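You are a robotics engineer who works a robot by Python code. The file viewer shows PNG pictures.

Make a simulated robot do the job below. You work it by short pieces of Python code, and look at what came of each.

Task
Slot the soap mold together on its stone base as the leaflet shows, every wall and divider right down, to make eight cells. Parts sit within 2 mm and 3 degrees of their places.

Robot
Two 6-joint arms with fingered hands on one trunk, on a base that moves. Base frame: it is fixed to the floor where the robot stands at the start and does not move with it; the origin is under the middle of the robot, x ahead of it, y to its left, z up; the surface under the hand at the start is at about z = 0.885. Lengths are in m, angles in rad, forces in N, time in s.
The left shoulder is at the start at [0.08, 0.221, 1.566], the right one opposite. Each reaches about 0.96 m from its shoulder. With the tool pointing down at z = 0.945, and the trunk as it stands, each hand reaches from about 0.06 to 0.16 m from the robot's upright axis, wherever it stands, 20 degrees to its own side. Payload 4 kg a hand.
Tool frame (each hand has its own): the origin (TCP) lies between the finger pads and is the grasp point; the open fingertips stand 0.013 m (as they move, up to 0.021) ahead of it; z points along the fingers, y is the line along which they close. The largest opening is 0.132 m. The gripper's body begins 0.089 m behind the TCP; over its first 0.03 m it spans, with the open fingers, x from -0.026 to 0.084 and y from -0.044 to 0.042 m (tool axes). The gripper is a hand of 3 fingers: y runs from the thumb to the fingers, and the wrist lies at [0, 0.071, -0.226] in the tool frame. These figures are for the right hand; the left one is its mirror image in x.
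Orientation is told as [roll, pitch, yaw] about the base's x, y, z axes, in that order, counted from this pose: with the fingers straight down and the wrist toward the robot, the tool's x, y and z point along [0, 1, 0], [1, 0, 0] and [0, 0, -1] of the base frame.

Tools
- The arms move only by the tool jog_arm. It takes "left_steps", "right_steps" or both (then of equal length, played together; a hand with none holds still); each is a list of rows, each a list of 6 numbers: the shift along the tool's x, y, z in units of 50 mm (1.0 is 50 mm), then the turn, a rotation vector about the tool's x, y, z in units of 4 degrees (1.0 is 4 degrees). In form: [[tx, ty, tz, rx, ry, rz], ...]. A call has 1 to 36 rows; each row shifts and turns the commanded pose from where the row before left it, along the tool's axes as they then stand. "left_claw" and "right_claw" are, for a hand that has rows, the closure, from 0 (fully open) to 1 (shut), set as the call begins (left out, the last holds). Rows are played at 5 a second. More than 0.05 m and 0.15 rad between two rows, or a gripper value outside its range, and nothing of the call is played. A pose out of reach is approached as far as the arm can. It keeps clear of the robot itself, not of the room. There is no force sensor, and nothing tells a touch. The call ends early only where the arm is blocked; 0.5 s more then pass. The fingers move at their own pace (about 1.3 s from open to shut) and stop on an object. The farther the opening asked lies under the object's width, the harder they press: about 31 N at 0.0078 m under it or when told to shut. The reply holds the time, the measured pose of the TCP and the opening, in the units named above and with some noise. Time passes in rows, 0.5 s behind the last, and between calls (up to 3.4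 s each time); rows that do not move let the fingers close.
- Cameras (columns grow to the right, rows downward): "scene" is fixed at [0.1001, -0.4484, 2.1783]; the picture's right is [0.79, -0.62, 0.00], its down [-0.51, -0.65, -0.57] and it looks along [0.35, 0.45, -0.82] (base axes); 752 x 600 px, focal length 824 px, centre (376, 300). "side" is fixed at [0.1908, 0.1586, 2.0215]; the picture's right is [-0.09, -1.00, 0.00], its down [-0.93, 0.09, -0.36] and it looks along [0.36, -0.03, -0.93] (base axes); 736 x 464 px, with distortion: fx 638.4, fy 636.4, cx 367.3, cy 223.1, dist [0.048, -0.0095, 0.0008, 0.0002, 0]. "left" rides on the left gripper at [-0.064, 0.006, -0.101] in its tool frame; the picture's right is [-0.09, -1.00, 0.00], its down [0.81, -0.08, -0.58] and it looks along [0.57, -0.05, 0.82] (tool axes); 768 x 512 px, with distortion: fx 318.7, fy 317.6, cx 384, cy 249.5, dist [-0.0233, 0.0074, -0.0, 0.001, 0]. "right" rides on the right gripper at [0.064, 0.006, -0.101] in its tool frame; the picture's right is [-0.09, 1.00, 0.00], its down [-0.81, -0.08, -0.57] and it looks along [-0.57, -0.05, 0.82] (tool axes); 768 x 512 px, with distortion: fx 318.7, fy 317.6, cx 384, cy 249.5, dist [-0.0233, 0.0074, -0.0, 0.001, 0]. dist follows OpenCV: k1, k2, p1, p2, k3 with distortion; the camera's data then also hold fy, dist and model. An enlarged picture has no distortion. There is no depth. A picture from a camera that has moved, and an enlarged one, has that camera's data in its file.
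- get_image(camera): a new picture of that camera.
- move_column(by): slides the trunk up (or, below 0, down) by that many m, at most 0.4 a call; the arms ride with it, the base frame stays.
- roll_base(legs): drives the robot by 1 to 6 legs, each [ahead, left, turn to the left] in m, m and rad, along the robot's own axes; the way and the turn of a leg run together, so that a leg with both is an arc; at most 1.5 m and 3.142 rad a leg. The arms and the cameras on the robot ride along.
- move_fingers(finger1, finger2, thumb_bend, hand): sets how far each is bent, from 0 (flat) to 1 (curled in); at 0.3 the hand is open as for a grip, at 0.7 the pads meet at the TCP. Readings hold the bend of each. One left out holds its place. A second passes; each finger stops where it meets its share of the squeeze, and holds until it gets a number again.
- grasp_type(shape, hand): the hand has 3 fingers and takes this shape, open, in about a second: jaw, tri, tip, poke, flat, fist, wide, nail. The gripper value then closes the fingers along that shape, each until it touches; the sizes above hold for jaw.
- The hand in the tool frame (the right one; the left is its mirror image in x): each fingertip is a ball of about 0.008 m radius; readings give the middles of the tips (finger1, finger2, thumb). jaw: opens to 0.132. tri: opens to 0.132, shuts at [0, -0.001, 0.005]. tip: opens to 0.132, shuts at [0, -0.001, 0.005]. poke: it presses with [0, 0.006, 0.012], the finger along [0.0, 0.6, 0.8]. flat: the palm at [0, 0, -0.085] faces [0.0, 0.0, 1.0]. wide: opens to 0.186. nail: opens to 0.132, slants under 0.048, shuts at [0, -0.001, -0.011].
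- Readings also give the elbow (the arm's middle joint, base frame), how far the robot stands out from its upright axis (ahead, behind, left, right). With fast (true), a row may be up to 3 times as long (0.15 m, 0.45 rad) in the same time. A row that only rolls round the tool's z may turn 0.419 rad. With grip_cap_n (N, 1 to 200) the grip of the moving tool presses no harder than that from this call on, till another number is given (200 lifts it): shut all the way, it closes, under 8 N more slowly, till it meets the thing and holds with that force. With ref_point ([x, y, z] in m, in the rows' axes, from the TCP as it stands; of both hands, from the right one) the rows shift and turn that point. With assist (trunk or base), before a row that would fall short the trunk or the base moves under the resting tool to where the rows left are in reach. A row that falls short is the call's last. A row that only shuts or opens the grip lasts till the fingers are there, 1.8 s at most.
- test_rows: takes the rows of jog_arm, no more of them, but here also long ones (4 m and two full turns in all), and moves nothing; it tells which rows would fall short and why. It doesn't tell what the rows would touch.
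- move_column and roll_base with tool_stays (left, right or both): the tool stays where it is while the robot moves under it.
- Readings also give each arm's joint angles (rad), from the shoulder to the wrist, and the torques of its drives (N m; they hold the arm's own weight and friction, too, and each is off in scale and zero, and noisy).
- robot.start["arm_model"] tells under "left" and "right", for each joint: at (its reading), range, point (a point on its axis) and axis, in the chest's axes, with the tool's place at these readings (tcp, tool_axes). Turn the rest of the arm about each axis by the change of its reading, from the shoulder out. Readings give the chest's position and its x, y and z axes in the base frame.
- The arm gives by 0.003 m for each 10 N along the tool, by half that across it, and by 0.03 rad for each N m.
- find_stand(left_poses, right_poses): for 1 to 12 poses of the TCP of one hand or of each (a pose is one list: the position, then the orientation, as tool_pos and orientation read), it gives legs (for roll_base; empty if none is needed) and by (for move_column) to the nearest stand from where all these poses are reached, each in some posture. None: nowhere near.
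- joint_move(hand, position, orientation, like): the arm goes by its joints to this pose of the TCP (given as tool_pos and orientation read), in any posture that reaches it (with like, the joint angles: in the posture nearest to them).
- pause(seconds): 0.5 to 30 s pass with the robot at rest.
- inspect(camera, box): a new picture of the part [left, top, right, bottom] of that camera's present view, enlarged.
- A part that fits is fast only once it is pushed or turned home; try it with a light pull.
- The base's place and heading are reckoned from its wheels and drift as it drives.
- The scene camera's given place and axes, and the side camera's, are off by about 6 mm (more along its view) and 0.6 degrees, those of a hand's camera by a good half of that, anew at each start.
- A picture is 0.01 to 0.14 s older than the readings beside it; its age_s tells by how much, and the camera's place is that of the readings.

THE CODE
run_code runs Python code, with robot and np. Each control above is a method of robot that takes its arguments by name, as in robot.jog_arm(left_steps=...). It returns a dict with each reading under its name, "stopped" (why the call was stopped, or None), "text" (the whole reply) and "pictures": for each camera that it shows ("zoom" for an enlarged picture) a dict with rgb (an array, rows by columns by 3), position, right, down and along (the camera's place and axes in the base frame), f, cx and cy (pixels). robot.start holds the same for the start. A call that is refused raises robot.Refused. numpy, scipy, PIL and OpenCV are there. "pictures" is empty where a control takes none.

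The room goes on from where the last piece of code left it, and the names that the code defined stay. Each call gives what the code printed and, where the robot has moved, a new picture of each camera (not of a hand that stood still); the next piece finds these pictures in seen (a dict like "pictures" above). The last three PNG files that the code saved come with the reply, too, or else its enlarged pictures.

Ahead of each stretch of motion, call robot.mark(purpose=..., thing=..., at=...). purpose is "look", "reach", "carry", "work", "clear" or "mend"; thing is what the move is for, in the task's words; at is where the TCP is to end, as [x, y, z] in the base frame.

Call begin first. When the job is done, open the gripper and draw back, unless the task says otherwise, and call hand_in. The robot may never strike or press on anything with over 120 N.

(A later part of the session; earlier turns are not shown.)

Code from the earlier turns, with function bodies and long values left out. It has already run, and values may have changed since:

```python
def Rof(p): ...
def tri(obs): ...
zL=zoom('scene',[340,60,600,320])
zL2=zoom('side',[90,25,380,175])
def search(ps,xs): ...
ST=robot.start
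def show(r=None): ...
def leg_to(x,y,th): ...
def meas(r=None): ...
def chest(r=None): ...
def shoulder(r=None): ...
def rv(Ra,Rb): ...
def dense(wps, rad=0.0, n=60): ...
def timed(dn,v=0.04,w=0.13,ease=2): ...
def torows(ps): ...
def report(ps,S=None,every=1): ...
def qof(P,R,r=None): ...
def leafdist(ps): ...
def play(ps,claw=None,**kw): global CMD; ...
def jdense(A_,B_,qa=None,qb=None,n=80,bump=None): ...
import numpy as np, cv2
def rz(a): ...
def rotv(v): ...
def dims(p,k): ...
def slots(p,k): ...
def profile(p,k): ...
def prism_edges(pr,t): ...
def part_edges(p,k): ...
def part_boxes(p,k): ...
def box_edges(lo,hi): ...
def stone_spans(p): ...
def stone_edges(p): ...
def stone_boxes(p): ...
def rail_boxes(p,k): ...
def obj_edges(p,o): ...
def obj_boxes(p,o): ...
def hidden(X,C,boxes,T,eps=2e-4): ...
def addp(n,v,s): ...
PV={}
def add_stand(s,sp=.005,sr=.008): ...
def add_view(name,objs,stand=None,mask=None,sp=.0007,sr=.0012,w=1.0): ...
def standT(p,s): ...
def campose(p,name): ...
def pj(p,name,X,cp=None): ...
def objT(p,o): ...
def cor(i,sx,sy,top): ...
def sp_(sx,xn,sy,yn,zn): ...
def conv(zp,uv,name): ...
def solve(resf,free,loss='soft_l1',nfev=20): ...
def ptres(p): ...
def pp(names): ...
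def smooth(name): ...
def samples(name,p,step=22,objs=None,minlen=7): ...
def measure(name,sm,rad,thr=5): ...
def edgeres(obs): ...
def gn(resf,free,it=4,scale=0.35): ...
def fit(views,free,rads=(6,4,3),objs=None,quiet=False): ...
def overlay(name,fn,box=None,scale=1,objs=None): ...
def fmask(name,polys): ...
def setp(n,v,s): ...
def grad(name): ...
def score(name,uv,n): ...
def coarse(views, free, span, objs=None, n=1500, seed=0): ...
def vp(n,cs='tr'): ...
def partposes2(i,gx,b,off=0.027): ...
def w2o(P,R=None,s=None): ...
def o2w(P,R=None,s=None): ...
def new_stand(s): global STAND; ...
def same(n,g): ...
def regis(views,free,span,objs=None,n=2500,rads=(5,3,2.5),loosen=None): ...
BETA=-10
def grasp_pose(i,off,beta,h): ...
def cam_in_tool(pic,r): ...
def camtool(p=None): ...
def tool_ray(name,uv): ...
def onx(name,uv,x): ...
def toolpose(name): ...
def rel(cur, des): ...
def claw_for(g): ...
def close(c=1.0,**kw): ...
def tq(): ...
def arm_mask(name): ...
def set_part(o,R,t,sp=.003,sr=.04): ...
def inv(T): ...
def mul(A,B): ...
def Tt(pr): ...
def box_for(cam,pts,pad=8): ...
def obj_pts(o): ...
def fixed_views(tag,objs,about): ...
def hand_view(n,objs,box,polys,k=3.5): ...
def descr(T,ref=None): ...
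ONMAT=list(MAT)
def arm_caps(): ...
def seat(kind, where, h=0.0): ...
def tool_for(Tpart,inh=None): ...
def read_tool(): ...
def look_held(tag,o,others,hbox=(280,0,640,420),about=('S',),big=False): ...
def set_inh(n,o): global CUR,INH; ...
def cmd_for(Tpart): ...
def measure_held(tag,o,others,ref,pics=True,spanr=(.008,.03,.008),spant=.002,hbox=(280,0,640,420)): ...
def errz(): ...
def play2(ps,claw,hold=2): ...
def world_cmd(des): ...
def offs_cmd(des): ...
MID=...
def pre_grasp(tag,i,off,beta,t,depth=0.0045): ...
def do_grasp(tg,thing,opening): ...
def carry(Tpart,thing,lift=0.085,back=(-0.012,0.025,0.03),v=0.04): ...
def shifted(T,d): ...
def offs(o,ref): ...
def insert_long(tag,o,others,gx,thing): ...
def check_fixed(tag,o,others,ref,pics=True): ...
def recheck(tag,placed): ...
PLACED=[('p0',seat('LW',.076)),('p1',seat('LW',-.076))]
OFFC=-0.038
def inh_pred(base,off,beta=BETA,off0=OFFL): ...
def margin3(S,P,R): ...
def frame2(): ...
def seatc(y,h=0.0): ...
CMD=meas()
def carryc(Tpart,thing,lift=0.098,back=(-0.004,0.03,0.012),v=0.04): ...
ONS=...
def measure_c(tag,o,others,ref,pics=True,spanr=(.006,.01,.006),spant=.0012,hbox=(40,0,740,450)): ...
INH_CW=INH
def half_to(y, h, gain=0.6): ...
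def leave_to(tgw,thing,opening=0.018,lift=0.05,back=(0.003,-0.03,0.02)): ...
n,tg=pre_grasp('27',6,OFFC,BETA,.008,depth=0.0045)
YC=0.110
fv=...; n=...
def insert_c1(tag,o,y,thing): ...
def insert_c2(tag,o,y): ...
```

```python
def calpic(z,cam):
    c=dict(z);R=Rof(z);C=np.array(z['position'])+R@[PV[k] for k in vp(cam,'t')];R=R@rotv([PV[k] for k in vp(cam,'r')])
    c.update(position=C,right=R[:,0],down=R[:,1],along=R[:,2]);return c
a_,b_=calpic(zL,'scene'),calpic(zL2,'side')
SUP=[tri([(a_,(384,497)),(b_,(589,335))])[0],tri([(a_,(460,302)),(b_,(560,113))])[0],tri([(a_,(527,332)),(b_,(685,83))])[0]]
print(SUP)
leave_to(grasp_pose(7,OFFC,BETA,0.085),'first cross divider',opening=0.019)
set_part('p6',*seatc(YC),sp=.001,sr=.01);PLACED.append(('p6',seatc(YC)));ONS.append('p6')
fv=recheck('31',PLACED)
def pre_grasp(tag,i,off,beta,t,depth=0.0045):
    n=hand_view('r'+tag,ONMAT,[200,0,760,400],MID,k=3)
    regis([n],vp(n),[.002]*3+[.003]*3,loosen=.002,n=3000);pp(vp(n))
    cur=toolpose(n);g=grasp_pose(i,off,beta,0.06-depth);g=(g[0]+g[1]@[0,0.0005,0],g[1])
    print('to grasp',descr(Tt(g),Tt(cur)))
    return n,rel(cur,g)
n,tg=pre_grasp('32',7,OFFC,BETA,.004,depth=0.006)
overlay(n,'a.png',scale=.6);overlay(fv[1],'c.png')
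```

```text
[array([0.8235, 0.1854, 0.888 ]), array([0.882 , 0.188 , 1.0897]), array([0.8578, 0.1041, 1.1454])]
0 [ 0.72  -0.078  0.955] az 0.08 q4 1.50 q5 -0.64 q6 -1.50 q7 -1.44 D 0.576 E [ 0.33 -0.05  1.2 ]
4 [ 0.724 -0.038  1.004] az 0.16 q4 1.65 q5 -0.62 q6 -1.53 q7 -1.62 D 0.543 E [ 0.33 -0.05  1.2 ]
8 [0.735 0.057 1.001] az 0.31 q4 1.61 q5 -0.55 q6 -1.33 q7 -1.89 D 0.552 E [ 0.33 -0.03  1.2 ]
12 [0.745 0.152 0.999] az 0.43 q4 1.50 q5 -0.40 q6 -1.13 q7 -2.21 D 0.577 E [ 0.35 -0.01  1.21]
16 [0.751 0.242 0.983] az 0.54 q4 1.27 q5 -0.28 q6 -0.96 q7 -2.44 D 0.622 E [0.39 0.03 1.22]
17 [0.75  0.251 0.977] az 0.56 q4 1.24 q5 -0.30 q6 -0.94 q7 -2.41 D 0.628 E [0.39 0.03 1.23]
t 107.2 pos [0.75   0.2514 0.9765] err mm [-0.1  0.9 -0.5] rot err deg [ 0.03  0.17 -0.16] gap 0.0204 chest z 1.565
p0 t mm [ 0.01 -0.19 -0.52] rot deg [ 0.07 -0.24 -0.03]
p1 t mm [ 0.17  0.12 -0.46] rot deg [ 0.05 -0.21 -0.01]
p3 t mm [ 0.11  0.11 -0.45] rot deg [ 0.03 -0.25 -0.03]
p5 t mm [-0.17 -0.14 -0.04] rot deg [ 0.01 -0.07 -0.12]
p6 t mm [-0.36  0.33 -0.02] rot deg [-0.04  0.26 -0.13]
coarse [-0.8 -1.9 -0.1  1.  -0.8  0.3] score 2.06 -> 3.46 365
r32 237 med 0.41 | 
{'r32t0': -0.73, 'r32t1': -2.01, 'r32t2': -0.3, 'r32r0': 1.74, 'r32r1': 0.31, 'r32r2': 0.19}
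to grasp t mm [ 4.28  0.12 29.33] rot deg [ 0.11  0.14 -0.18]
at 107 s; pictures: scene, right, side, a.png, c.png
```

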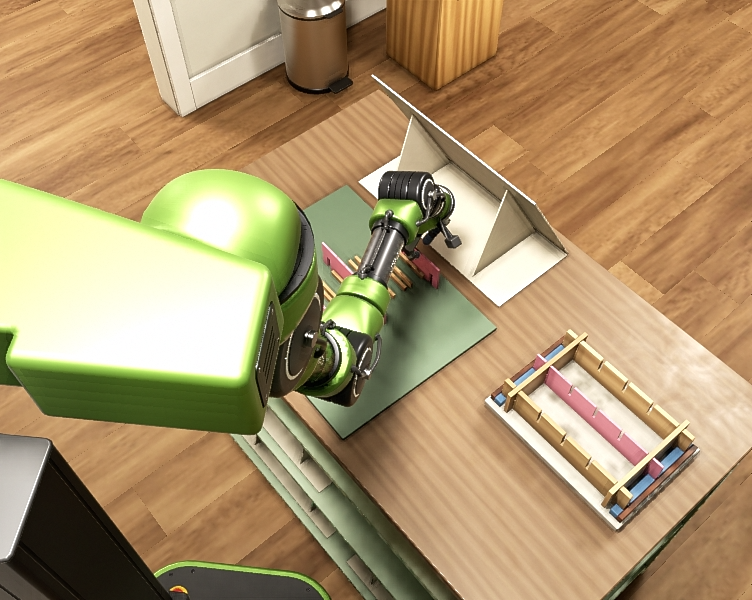

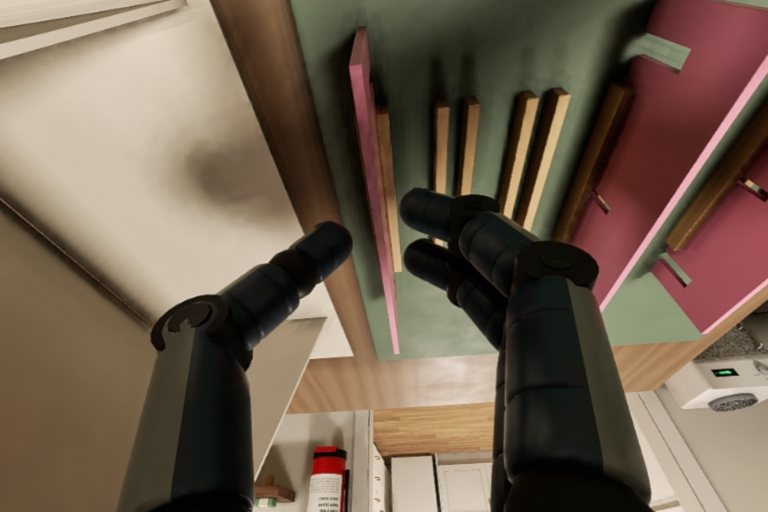

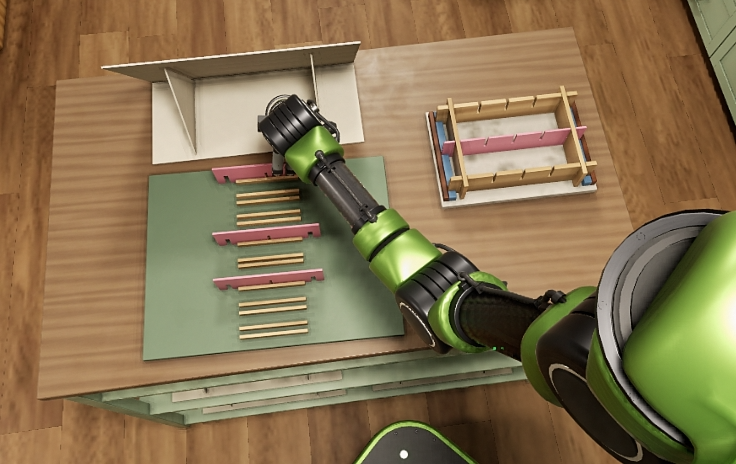

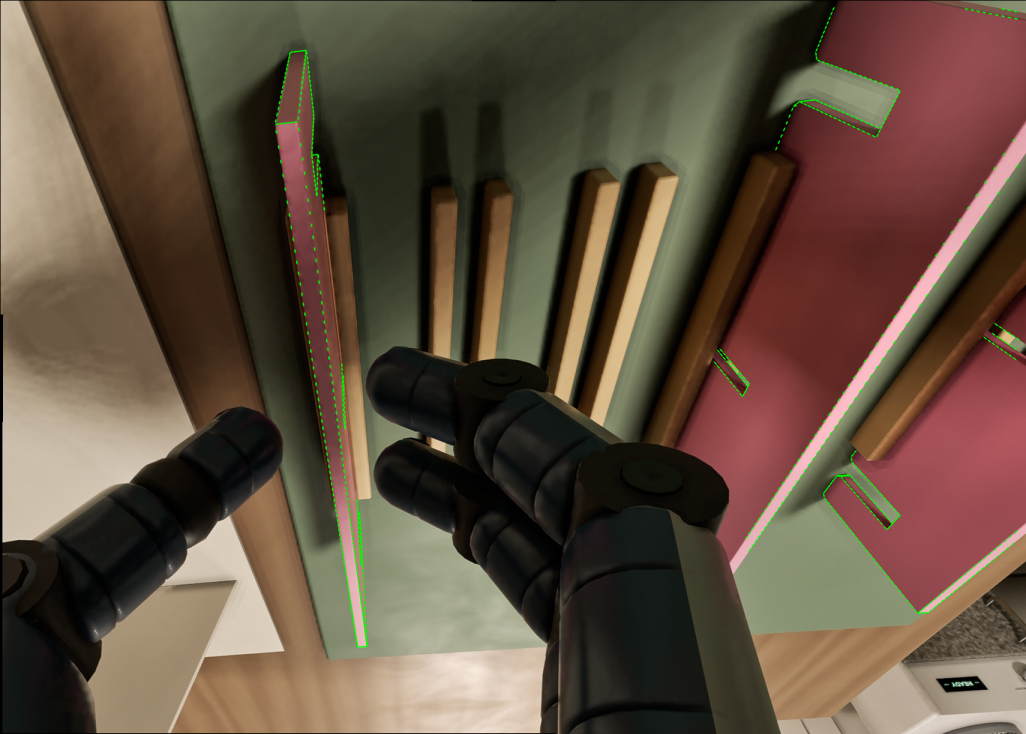

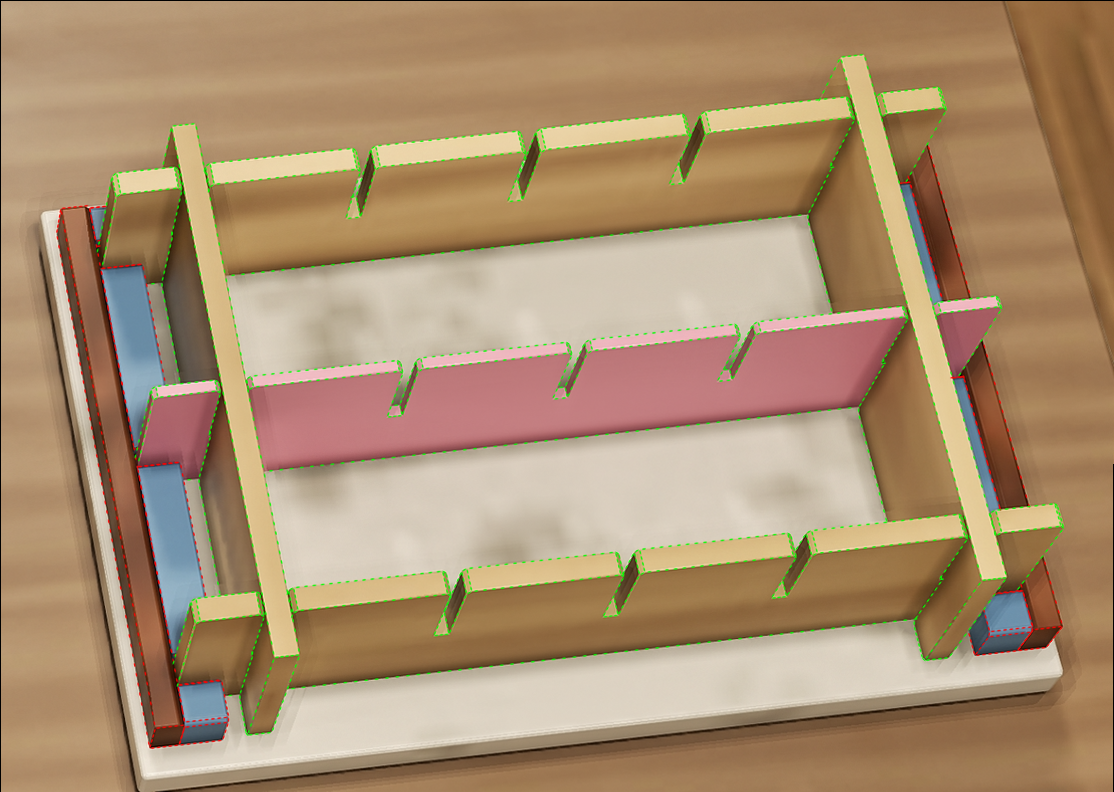

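```python
do_grasp(tg,'first cross divider',0.014)
INH=mul(INH_CW,(rotv([0,np.radians(-1.5),0]),np.array([0.0015,0.001,0.0])));ONMAT.remove('m7');YC=-0.054
def carryc(Tpart,thing,lift=0.098,back=(-0.002,0.03,0.014),v=0.04):
    tg=w2o(*tool_for(Tpart))
    w1=(CMD[0]+[0,0,lift],CMD[1]);w2=(tg[0]+back,tg[1])
    ps=timed(dense([CMD,w1,w2,tg],rad=[0,0.035,0.025,0]),v=v,w=0.125,ease=3);report(ps,every=4)
    E=np.concatenate([np.linspace(SUP[0],SUP[1],30),np.linspace(SUP[2],[0.965,0.107,0.89],30)])
    C=np.array([[0,y,z] for y in np.linspace(-.095,.095,8) for z in(0,.03,.06)])
    dmin=min(np.linalg.norm((C@T[0].T+T[1])[:,None]-E[None],axis=2).min() for T in[mul(Tt(o2w(*p)),INH) for p in ps])
    print('clear of the leaflet stand',round(dmin,3));assert dmin>0.025
    robot.mark(purpose='carry',thing=thing,at=tg[0].tolist())
    r=play(ps);print(r['right_fingertips'],tq(),r['right_joint angles'])
carryc(seatc(YC,0.071),'first cross divider')
n,fv=measure_c('33','p7',ONS,seatc(YC),spanr=(.03,.04,.015),spant=.003)
```

```text
t 108.7 pos [0.7498 0.2525 0.9447] err mm [-0.1  1.1 -2.7] rot err deg [-0.12  0.08  0.2 ] gap 0.0134 chest z 1.565
[[0.0121, 0.0145, 0.0054], [-0.0121, 0.0146, 0.0048], [-0.0001, -0.0162, 0.004]] [ 0.8  14.74  0.78  8.    0.1   0.44 -0.11]
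t 110.1 pos [0.7494 0.2527 0.9442] gap 0.0006 [[0.0117, 0.0084, 0.0047], [-0.0114, 0.0068, 0.0045], [0.0001, -0.0068, 0.003]]
[ 0.86 15.42  0.74  8.8   0.03  0.62 -0.17]
0 [0.75  0.251 0.947] az 0.56 q4 1.13 q5 -0.32 q6 -0.85 q7 -2.37 D 0.646 E [0.39 0.03 1.23]
4 [0.749 0.24  1.039] az 0.55 q4 1.44 q5 -0.28 q6 -1.13 q7 -2.45 D 0.589 E [0.38 0.03 1.22]
8 [0.74  0.098 1.044] az 0.35 q4 1.69 q5 -0.40 q6 -1.30 q7 -2.20 D 0.532 E [ 0.34 -0.02  1.2 ]
12 [ 0.73  -0.045  1.042] az 0.09 q4 1.78 q5 -0.47 q6 -1.42 q7 -2.02 D 0.511 E [ 0.32 -0.05  1.2 ]
16 [ 0.72  -0.188  1.041] az -0.20 q4 1.72 q5 -0.52 q6 -1.52 q7 -1.86 D 0.525 E [ 0.34 -0.08  1.2 ]
19 [ 0.721 -0.242  1.026] az -0.31 q4 1.63 q5 -0.50 q6 -1.46 q7 -1.86 D 0.547 E [ 0.35 -0.09  1.2 ]
clear of the leaflet stand 0.035
t 114.4 pos [ 0.7199 -0.2412  1.0248] err mm [-0.7  1.  -1.6] rot err deg [-0.01  0.44  0.18] gap 0.0007 chest z 1.5639
[[0.0117, 0.0084, 0.0047], [-0.0114, 0.0068, 0.0045], [0.0001, -0.0068, 0.003]] [ 0.65 11.71  0.7   8.06 -0.18  0.32 -0.12] [1.094, 0.194, 0.0, 1.632, -0.501, -1.463, -1.873]
coarse [-0.2 -0.4 -1.  -0.3 -0.2 -0.5] score 2.34 -> 3.51 988
r33 685 med 0.38 | 
coarse [  0.4   0.7   3.8   0.5 -18.1  -4.6] score 1.68 -> 3.56 180
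coarse [-0.2  0.1 -0.4  1.   2.8  1.2] score 3.53 -> 3.58 182
r33 73 med 0.34 | sc33 36 med 0.47 | sd33 11 med 0.31 | 
POSE t mm [-1.4  -2.   72.85] rot deg [ 0.6   0.1  -0.04] sd [0.34, 0.14, 0.46, 2.72, 3.7, 0.83]
{'r33t0': 0.07, 'r33t1': -0.56, 'r33t2': -0.79, 'r33r0': 0.37, 'r33r1': 1.18, 'r33r2': -0.12}
in-hand change t mm [-0.82  0.13  3.55] rot deg [ 0.87  0.06 -0.2 ]
at 114 s; pictures: scene, right, side, a.png, b.png, c.png
```

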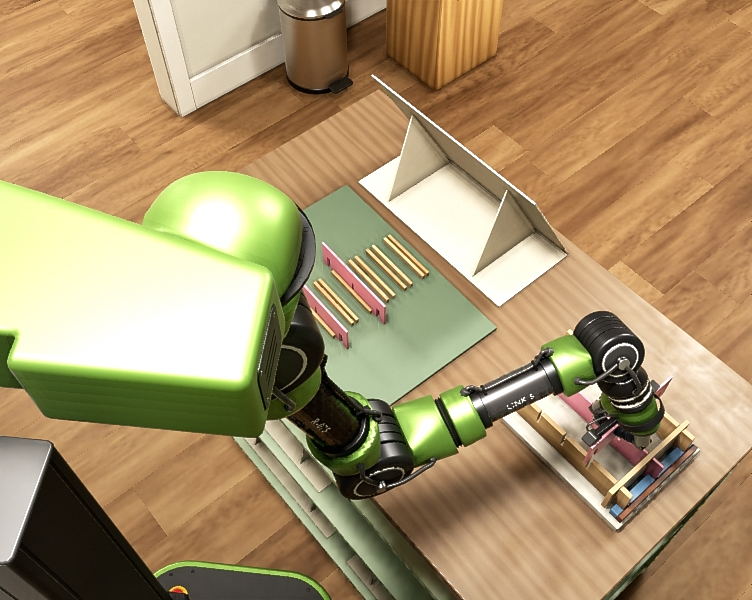

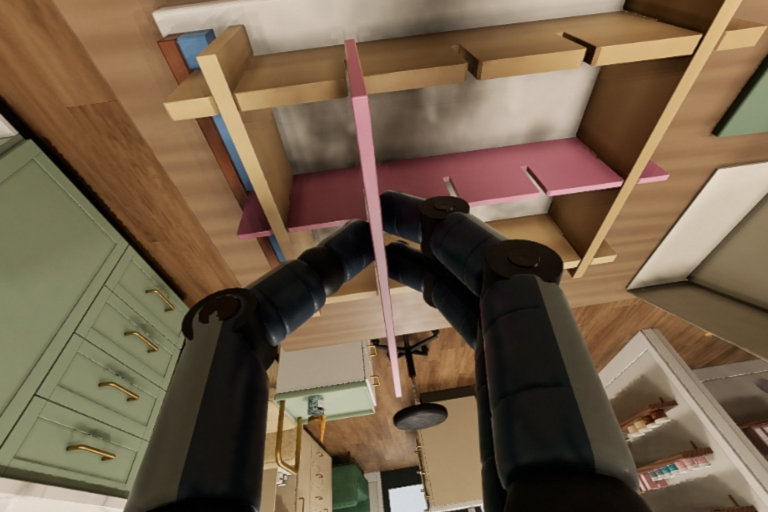

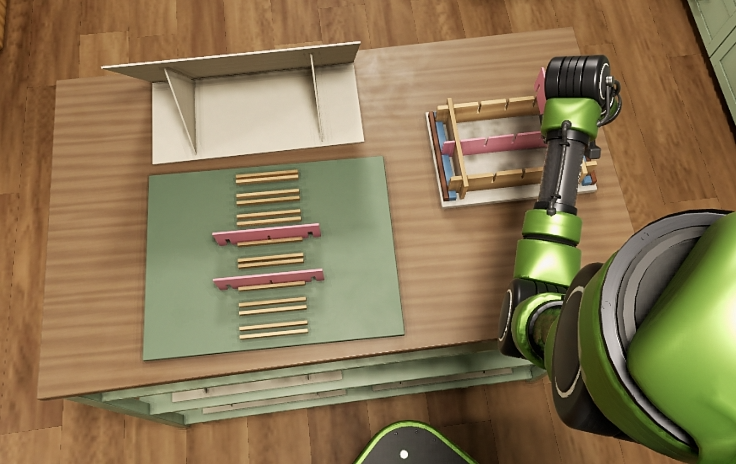

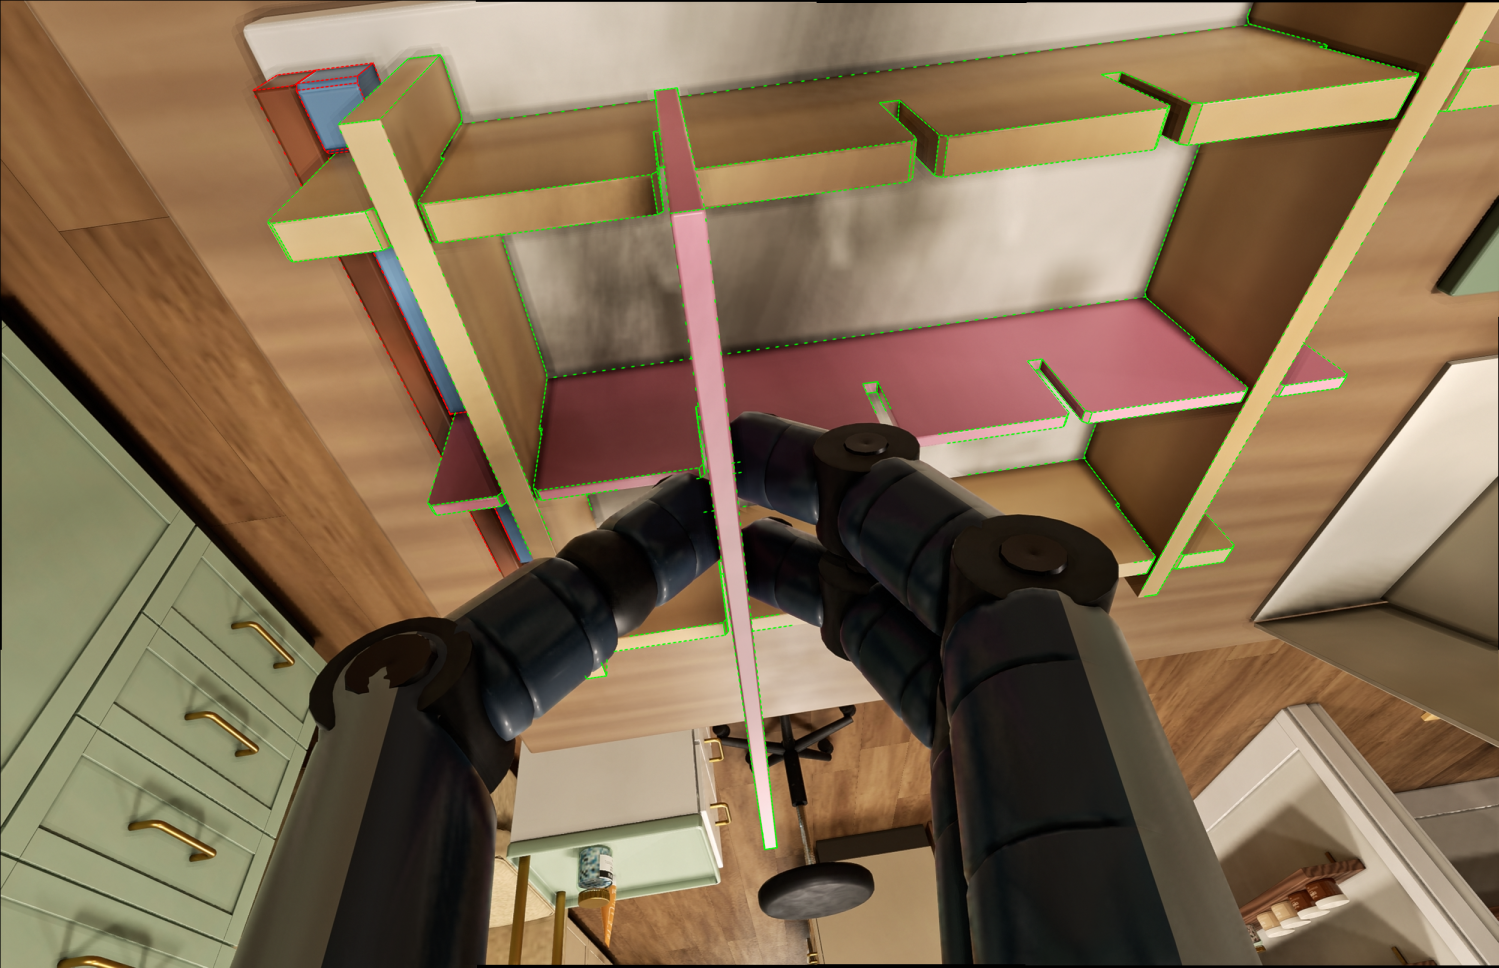

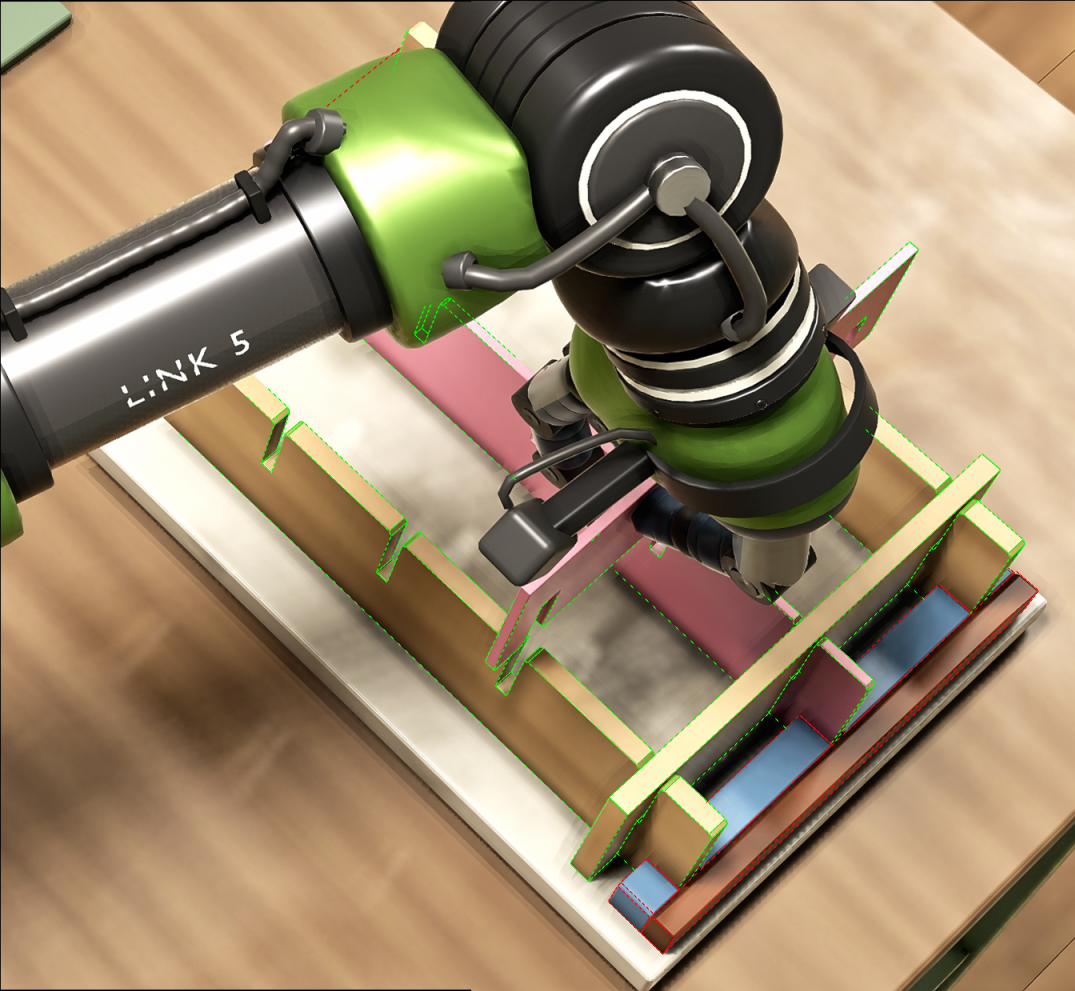

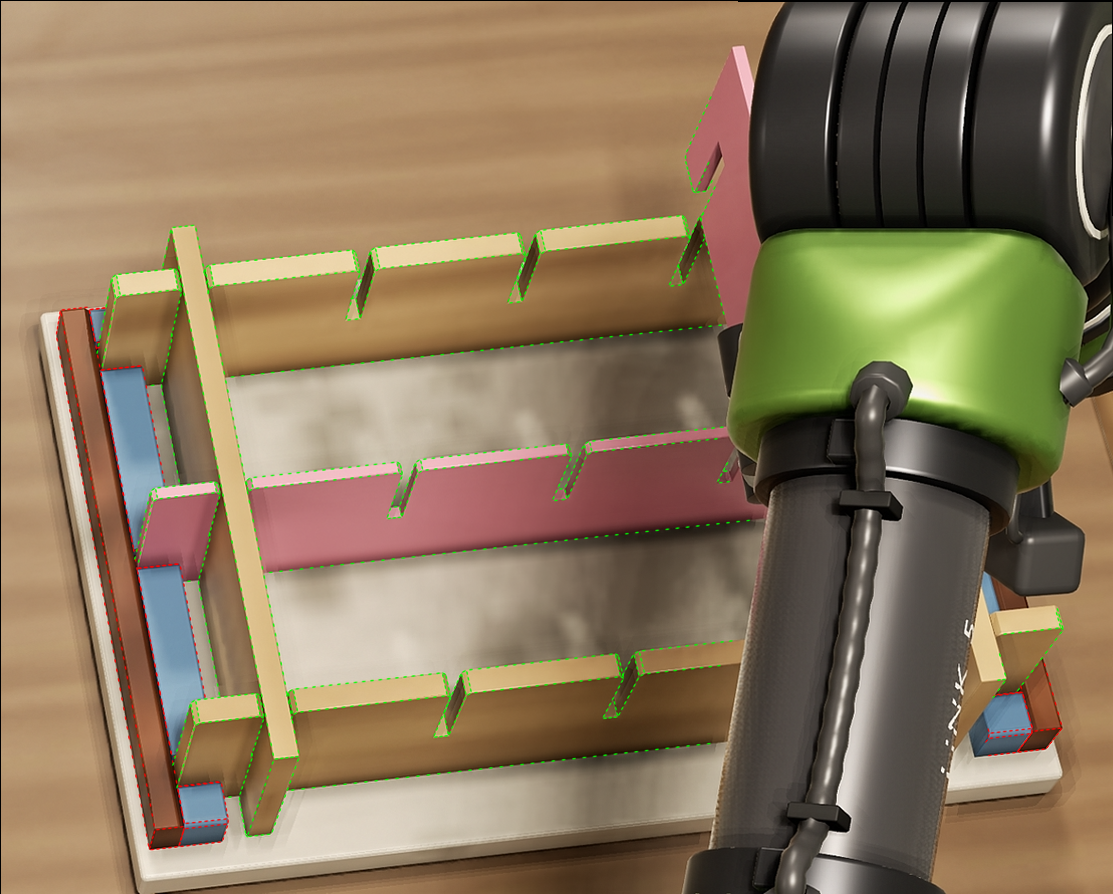

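```python
INH_CD=INH
if insert_c1('34','p7',YC,'first cross divider'): insert_c2('35','p7',YC)
```

```text
t 116.3 pos [ 0.7235 -0.2439  1.0074] err mm [ 0.3 -0.4 -0.5] rot err deg [-0.02 -0.16  0.14] gap 0.0007 chest z 1.5639
[ 1.13 11.89  0.78  8.23 -0.04  0.32 -0.16]
t 117.5 pos [ 0.7215 -0.2434  0.9876] err mm [-1.8  0.1 -0.8] rot err deg [-0.02 -0.16  0.14] gap 0.0006 chest z 1.5639
[ 0.09 10.85  0.41  8.67 -0.18  0.16 -0.09]
coarse [-0.6 -0.8 -1.   1.4 -1.  -0.2] score 1.84 -> 3.48 1075
r34 729 med 0.43 | 
coarse [-0.  -0.2 -0.2 -2.3  0.4 -0.1] score 3.53 -> 3.65 163
coarse [0. 0. 0. 0. 0. 0.] score 3.65 -> 3.65 164
r34 73 med 0.38 | sc34 28 med 0.23 | sd34 6 med 0.40 | 
POSE t mm [ 0.23  0.8  35.1 ] rot deg [ 0.55 -0.06 -0.05] sd [0.38, 0.15, 0.49, 2.84, 4.04, 0.84]
{'r34t0': -0.53, 'r34t1': -0.83, 'r34t2': -0.83, 'r34r0': 1.77, 'r34r1': -0.08, 'r34r2': -0.07}
in-hand change t mm [ 0.19 -0.01 -0.04] rot deg [-0.02 -0.07 -0.01]
t 118.6 pos [ 0.7227 -0.2427  0.9765] err mm [-0.2  0.7 -0.1] rot err deg [-0.13  0.31  0.13] gap 0.0006 chest z 1.5639
[ 0.8  11.02  0.87  8.19 -0.26  0.29 -0.08]
t 119.8 pos [ 0.7226 -0.2433  0.953 ] err mm [-0.3  0.1  0.9] rot err deg [-0.24  0.08  0.11] gap 0.0008 chest z 1.564
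[ 0.74  9.98  0.48  6.79 -0.06  0.24 -0.07]
coarse [-0.6  0.5 -0.7  1.5  0.8  0.6] score 1.56 -> 3.34 1074
r35 689 med 0.50 | 
coarse [ 0.3 -0.3 -0.1 -0.2 -4.  -2.1] score 3.52 -> 3.64 147
coarse [0. 0. 0. 0. 0. 0.] score 3.65 -> 3.65 145
r35 73 med 0.39 | sc35 22 med 0.58 | sd35 3 med 0.36 | 
POSE t mm [ 0.57 -0.29 -0.05] rot deg [-0.02 -0.2  -0.09] sd [0.42, 0.22, 0.57, 3.79, 4.29, 0.99]
{'r35t0': -0.67, 'r35t1': 0.49, 'r35t2': -0.61, 'r35r0': 1.34, 'r35r1': 0.56, 'r35r2': 0.83}
in-hand change t mm [0.18 0.17 0.1 ] rot deg [ 0.19  0.   -0.06]
at 120 s; pictures: scene, right, side, a.png, b.png, c.png
```

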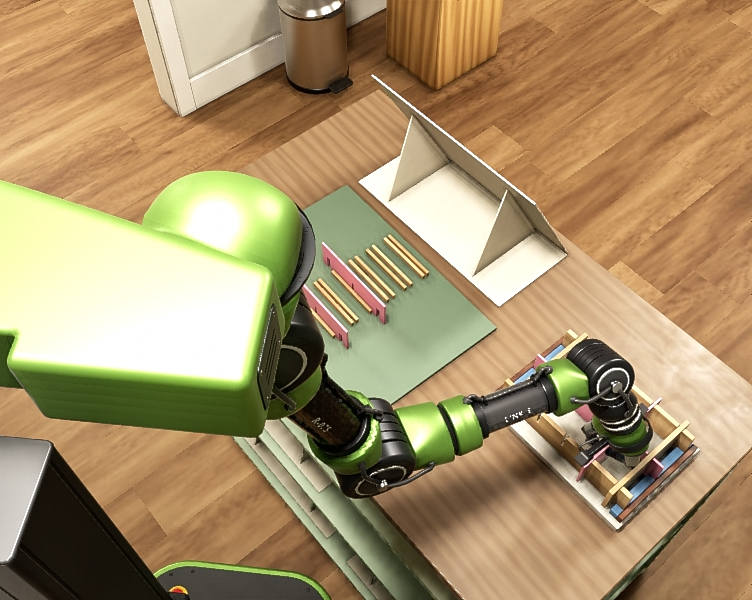

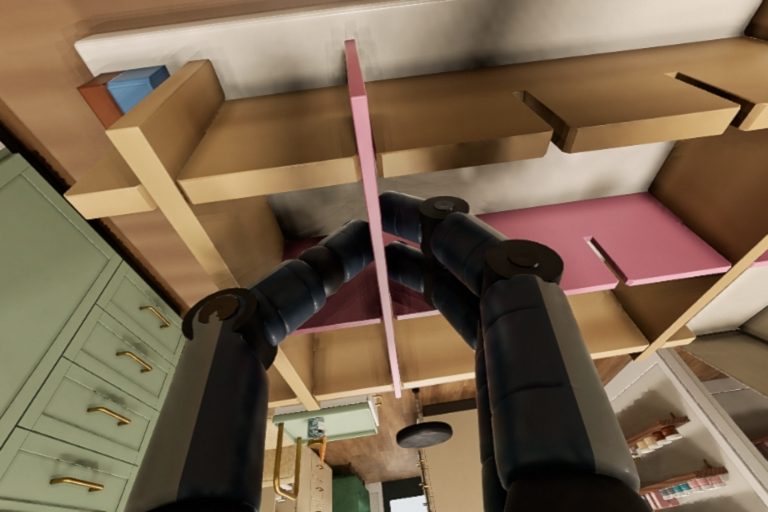

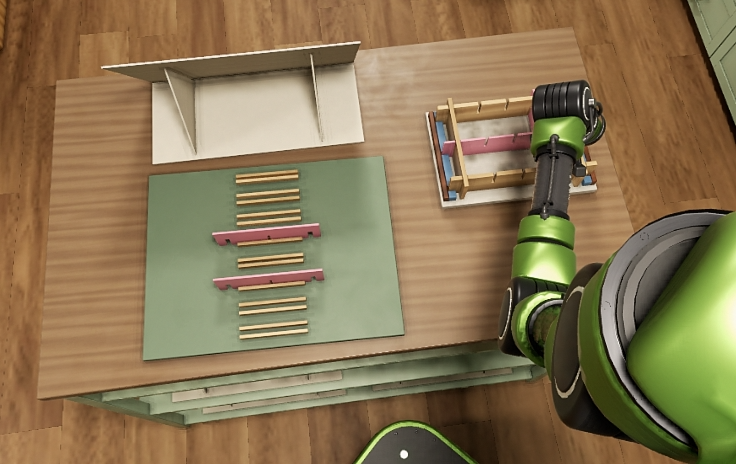

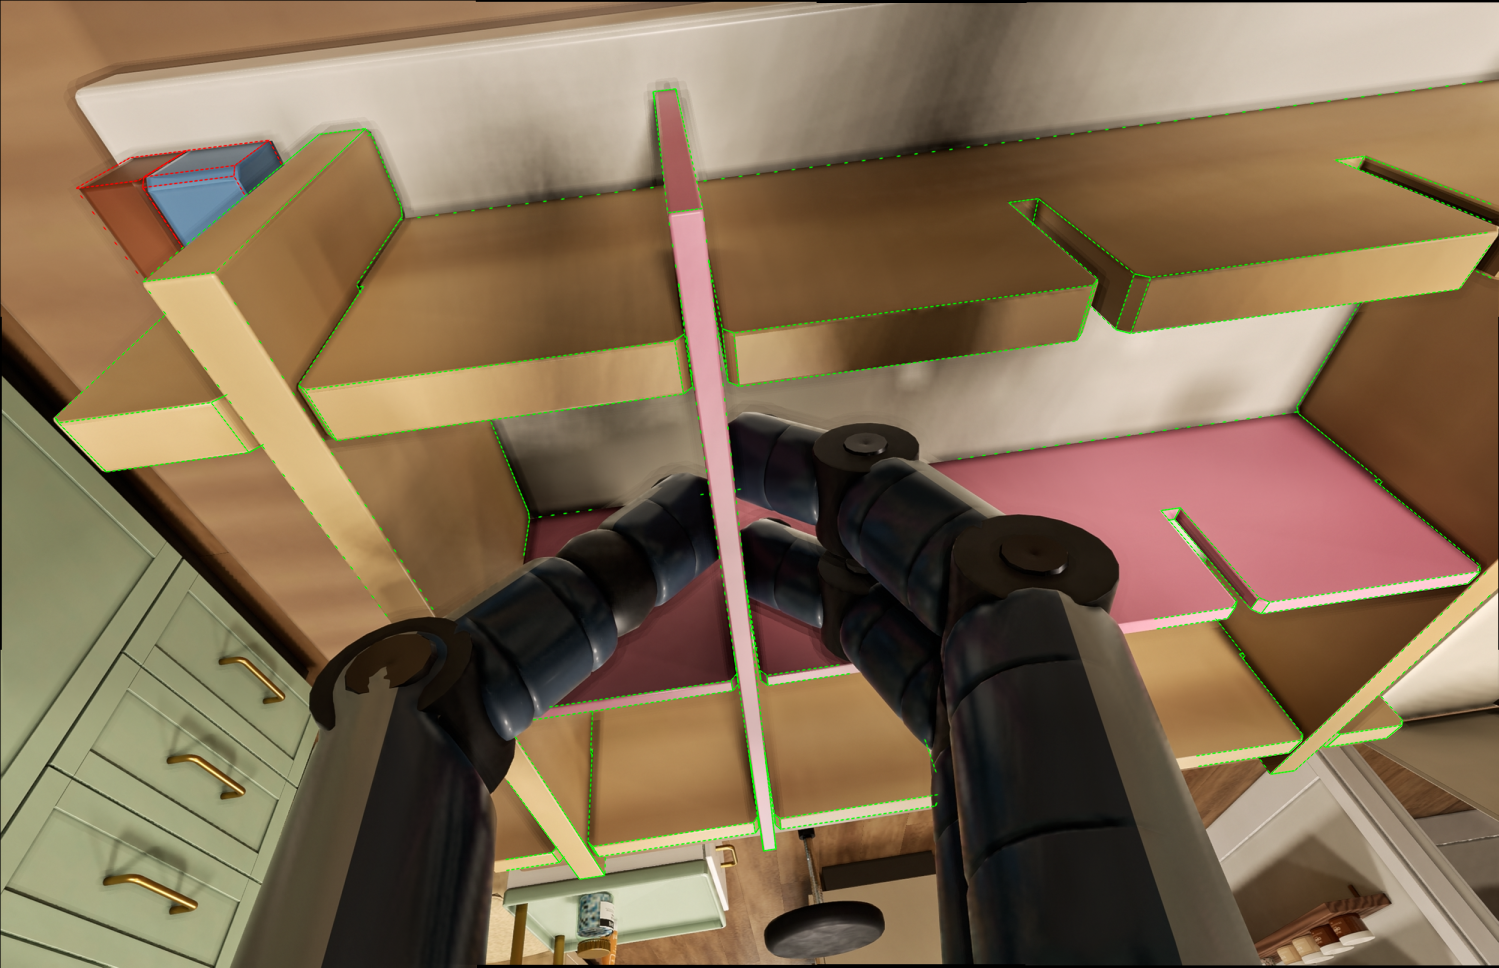

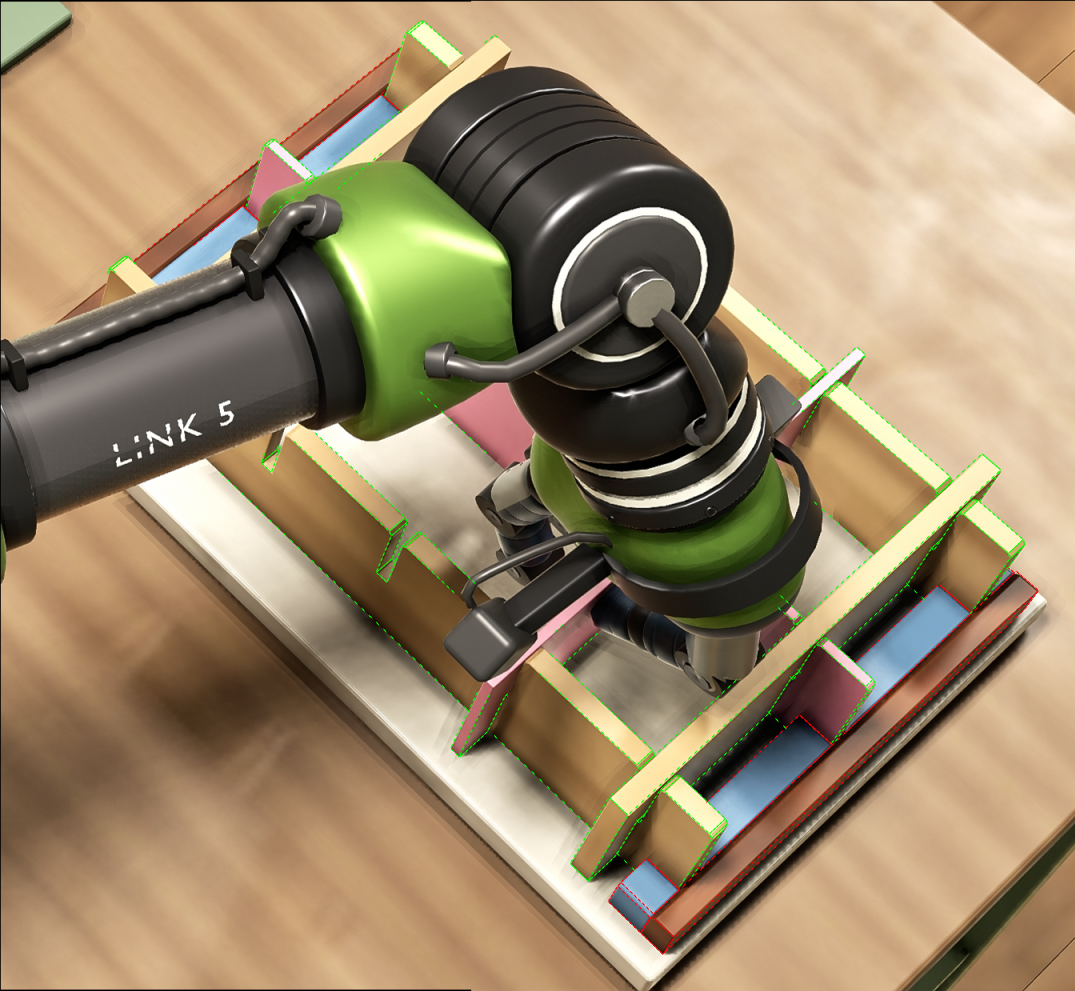

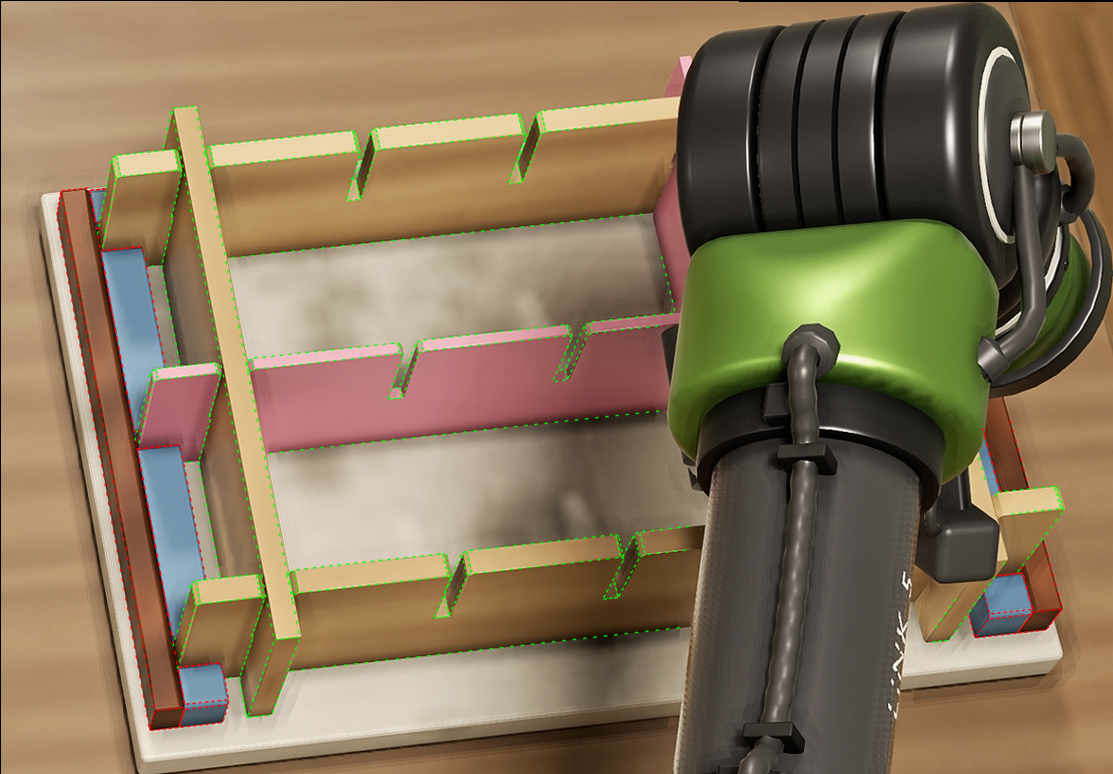

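```python
leave_to(grasp_pose(4,OFFC,BETA,0.085),'second cross divider',opening=0.015,back=(0.008,-0.03,0.022),lift=0.052)
set_part('p7',*seatc(YC),sp=.001,sr=.01);PLACED.append(('p7',seatc(YC)));ONS.append('p7')
fv=recheck('36',PLACED)
n,tg=pre_grasp('37',4,OFFC,BETA,.004,depth=0.007)
overlay(n,'a.png',scale=.6);overlay(fv[0],'c.png',scale=.8)
```

```text
0 [ 0.723 -0.243  0.952] az -0.30 q4 1.41 q5 -0.53 q6 -1.29 q7 -1.76 D 0.595 E [ 0.35 -0.09  1.2 ]
4 [ 0.711 -0.184  1.003] az -0.20 q4 1.68 q5 -0.49 q6 -1.39 q7 -1.92 D 0.536 E [ 0.32 -0.08  1.2 ]
8 [ 0.68  -0.033  1.002] az 0.12 q4 1.84 q5 -0.44 q6 -1.29 q7 -2.08 D 0.496 E [ 0.27 -0.06  1.19]
12 [0.65  0.119 1.   ] az 0.46 q4 1.83 q5 -0.39 q6 -1.20 q7 -2.22 D 0.499 E [ 0.27 -0.05  1.19]
16 [0.623 0.244 0.983] az 0.72 q4 1.66 q5 -0.38 q6 -1.11 q7 -2.28 D 0.541 E [ 0.29 -0.02  1.19]
17 [0.621 0.252 0.977] az 0.74 q4 1.63 q5 -0.39 q6 -1.09 q7 -2.26 D 0.548 E [ 0.3  -0.02  1.19]
t 125.0 pos [0.6193 0.2534 0.9763] err mm [-1.9  1.3 -0.7] rot err deg [-0.37  0.29 -0.31] gap 0.0154 chest z 1.5639
p0 t mm [ 0.02 -0.26 -0.51] rot deg [ 0.05 -0.25 -0.04]
p1 t mm [ 0.08 -0.26 -0.46] rot deg [ 0.04 -0.22 -0.03]
p3 t mm [ 0.01 -0.23 -0.45] rot deg [ 0.06 -0.25 -0.03]
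p5 t mm [-0.08 -0.2  -0.05] rot deg [-0.    0.17 -0.09]
p6 t mm [-0.28  0.31 -0.01] rot deg [-0.05  0.71 -0.09]
p7 t mm [ 0.47 -0.36  0.  ] rot deg [-0.    0.01 -0.02]
coarse [-0.3 -1.1 -1.6  0.2  0.9  2.3] score 2.01 -> 3.46 248
r37 167 med 0.43 | 
{'r37t0': -0.35, 'r37t1': -1.12, 'r37t2': -1.52, 'r37r0': -0.38, 'r37r1': 0.54, 'r37r2': 1.04}
to grasp t mm [ 4.78 -1.73 29.91] rot deg [ 0.09 -0.3  -0.31]
at 125 s; pictures: scene, right, side, a.png, c.png
```

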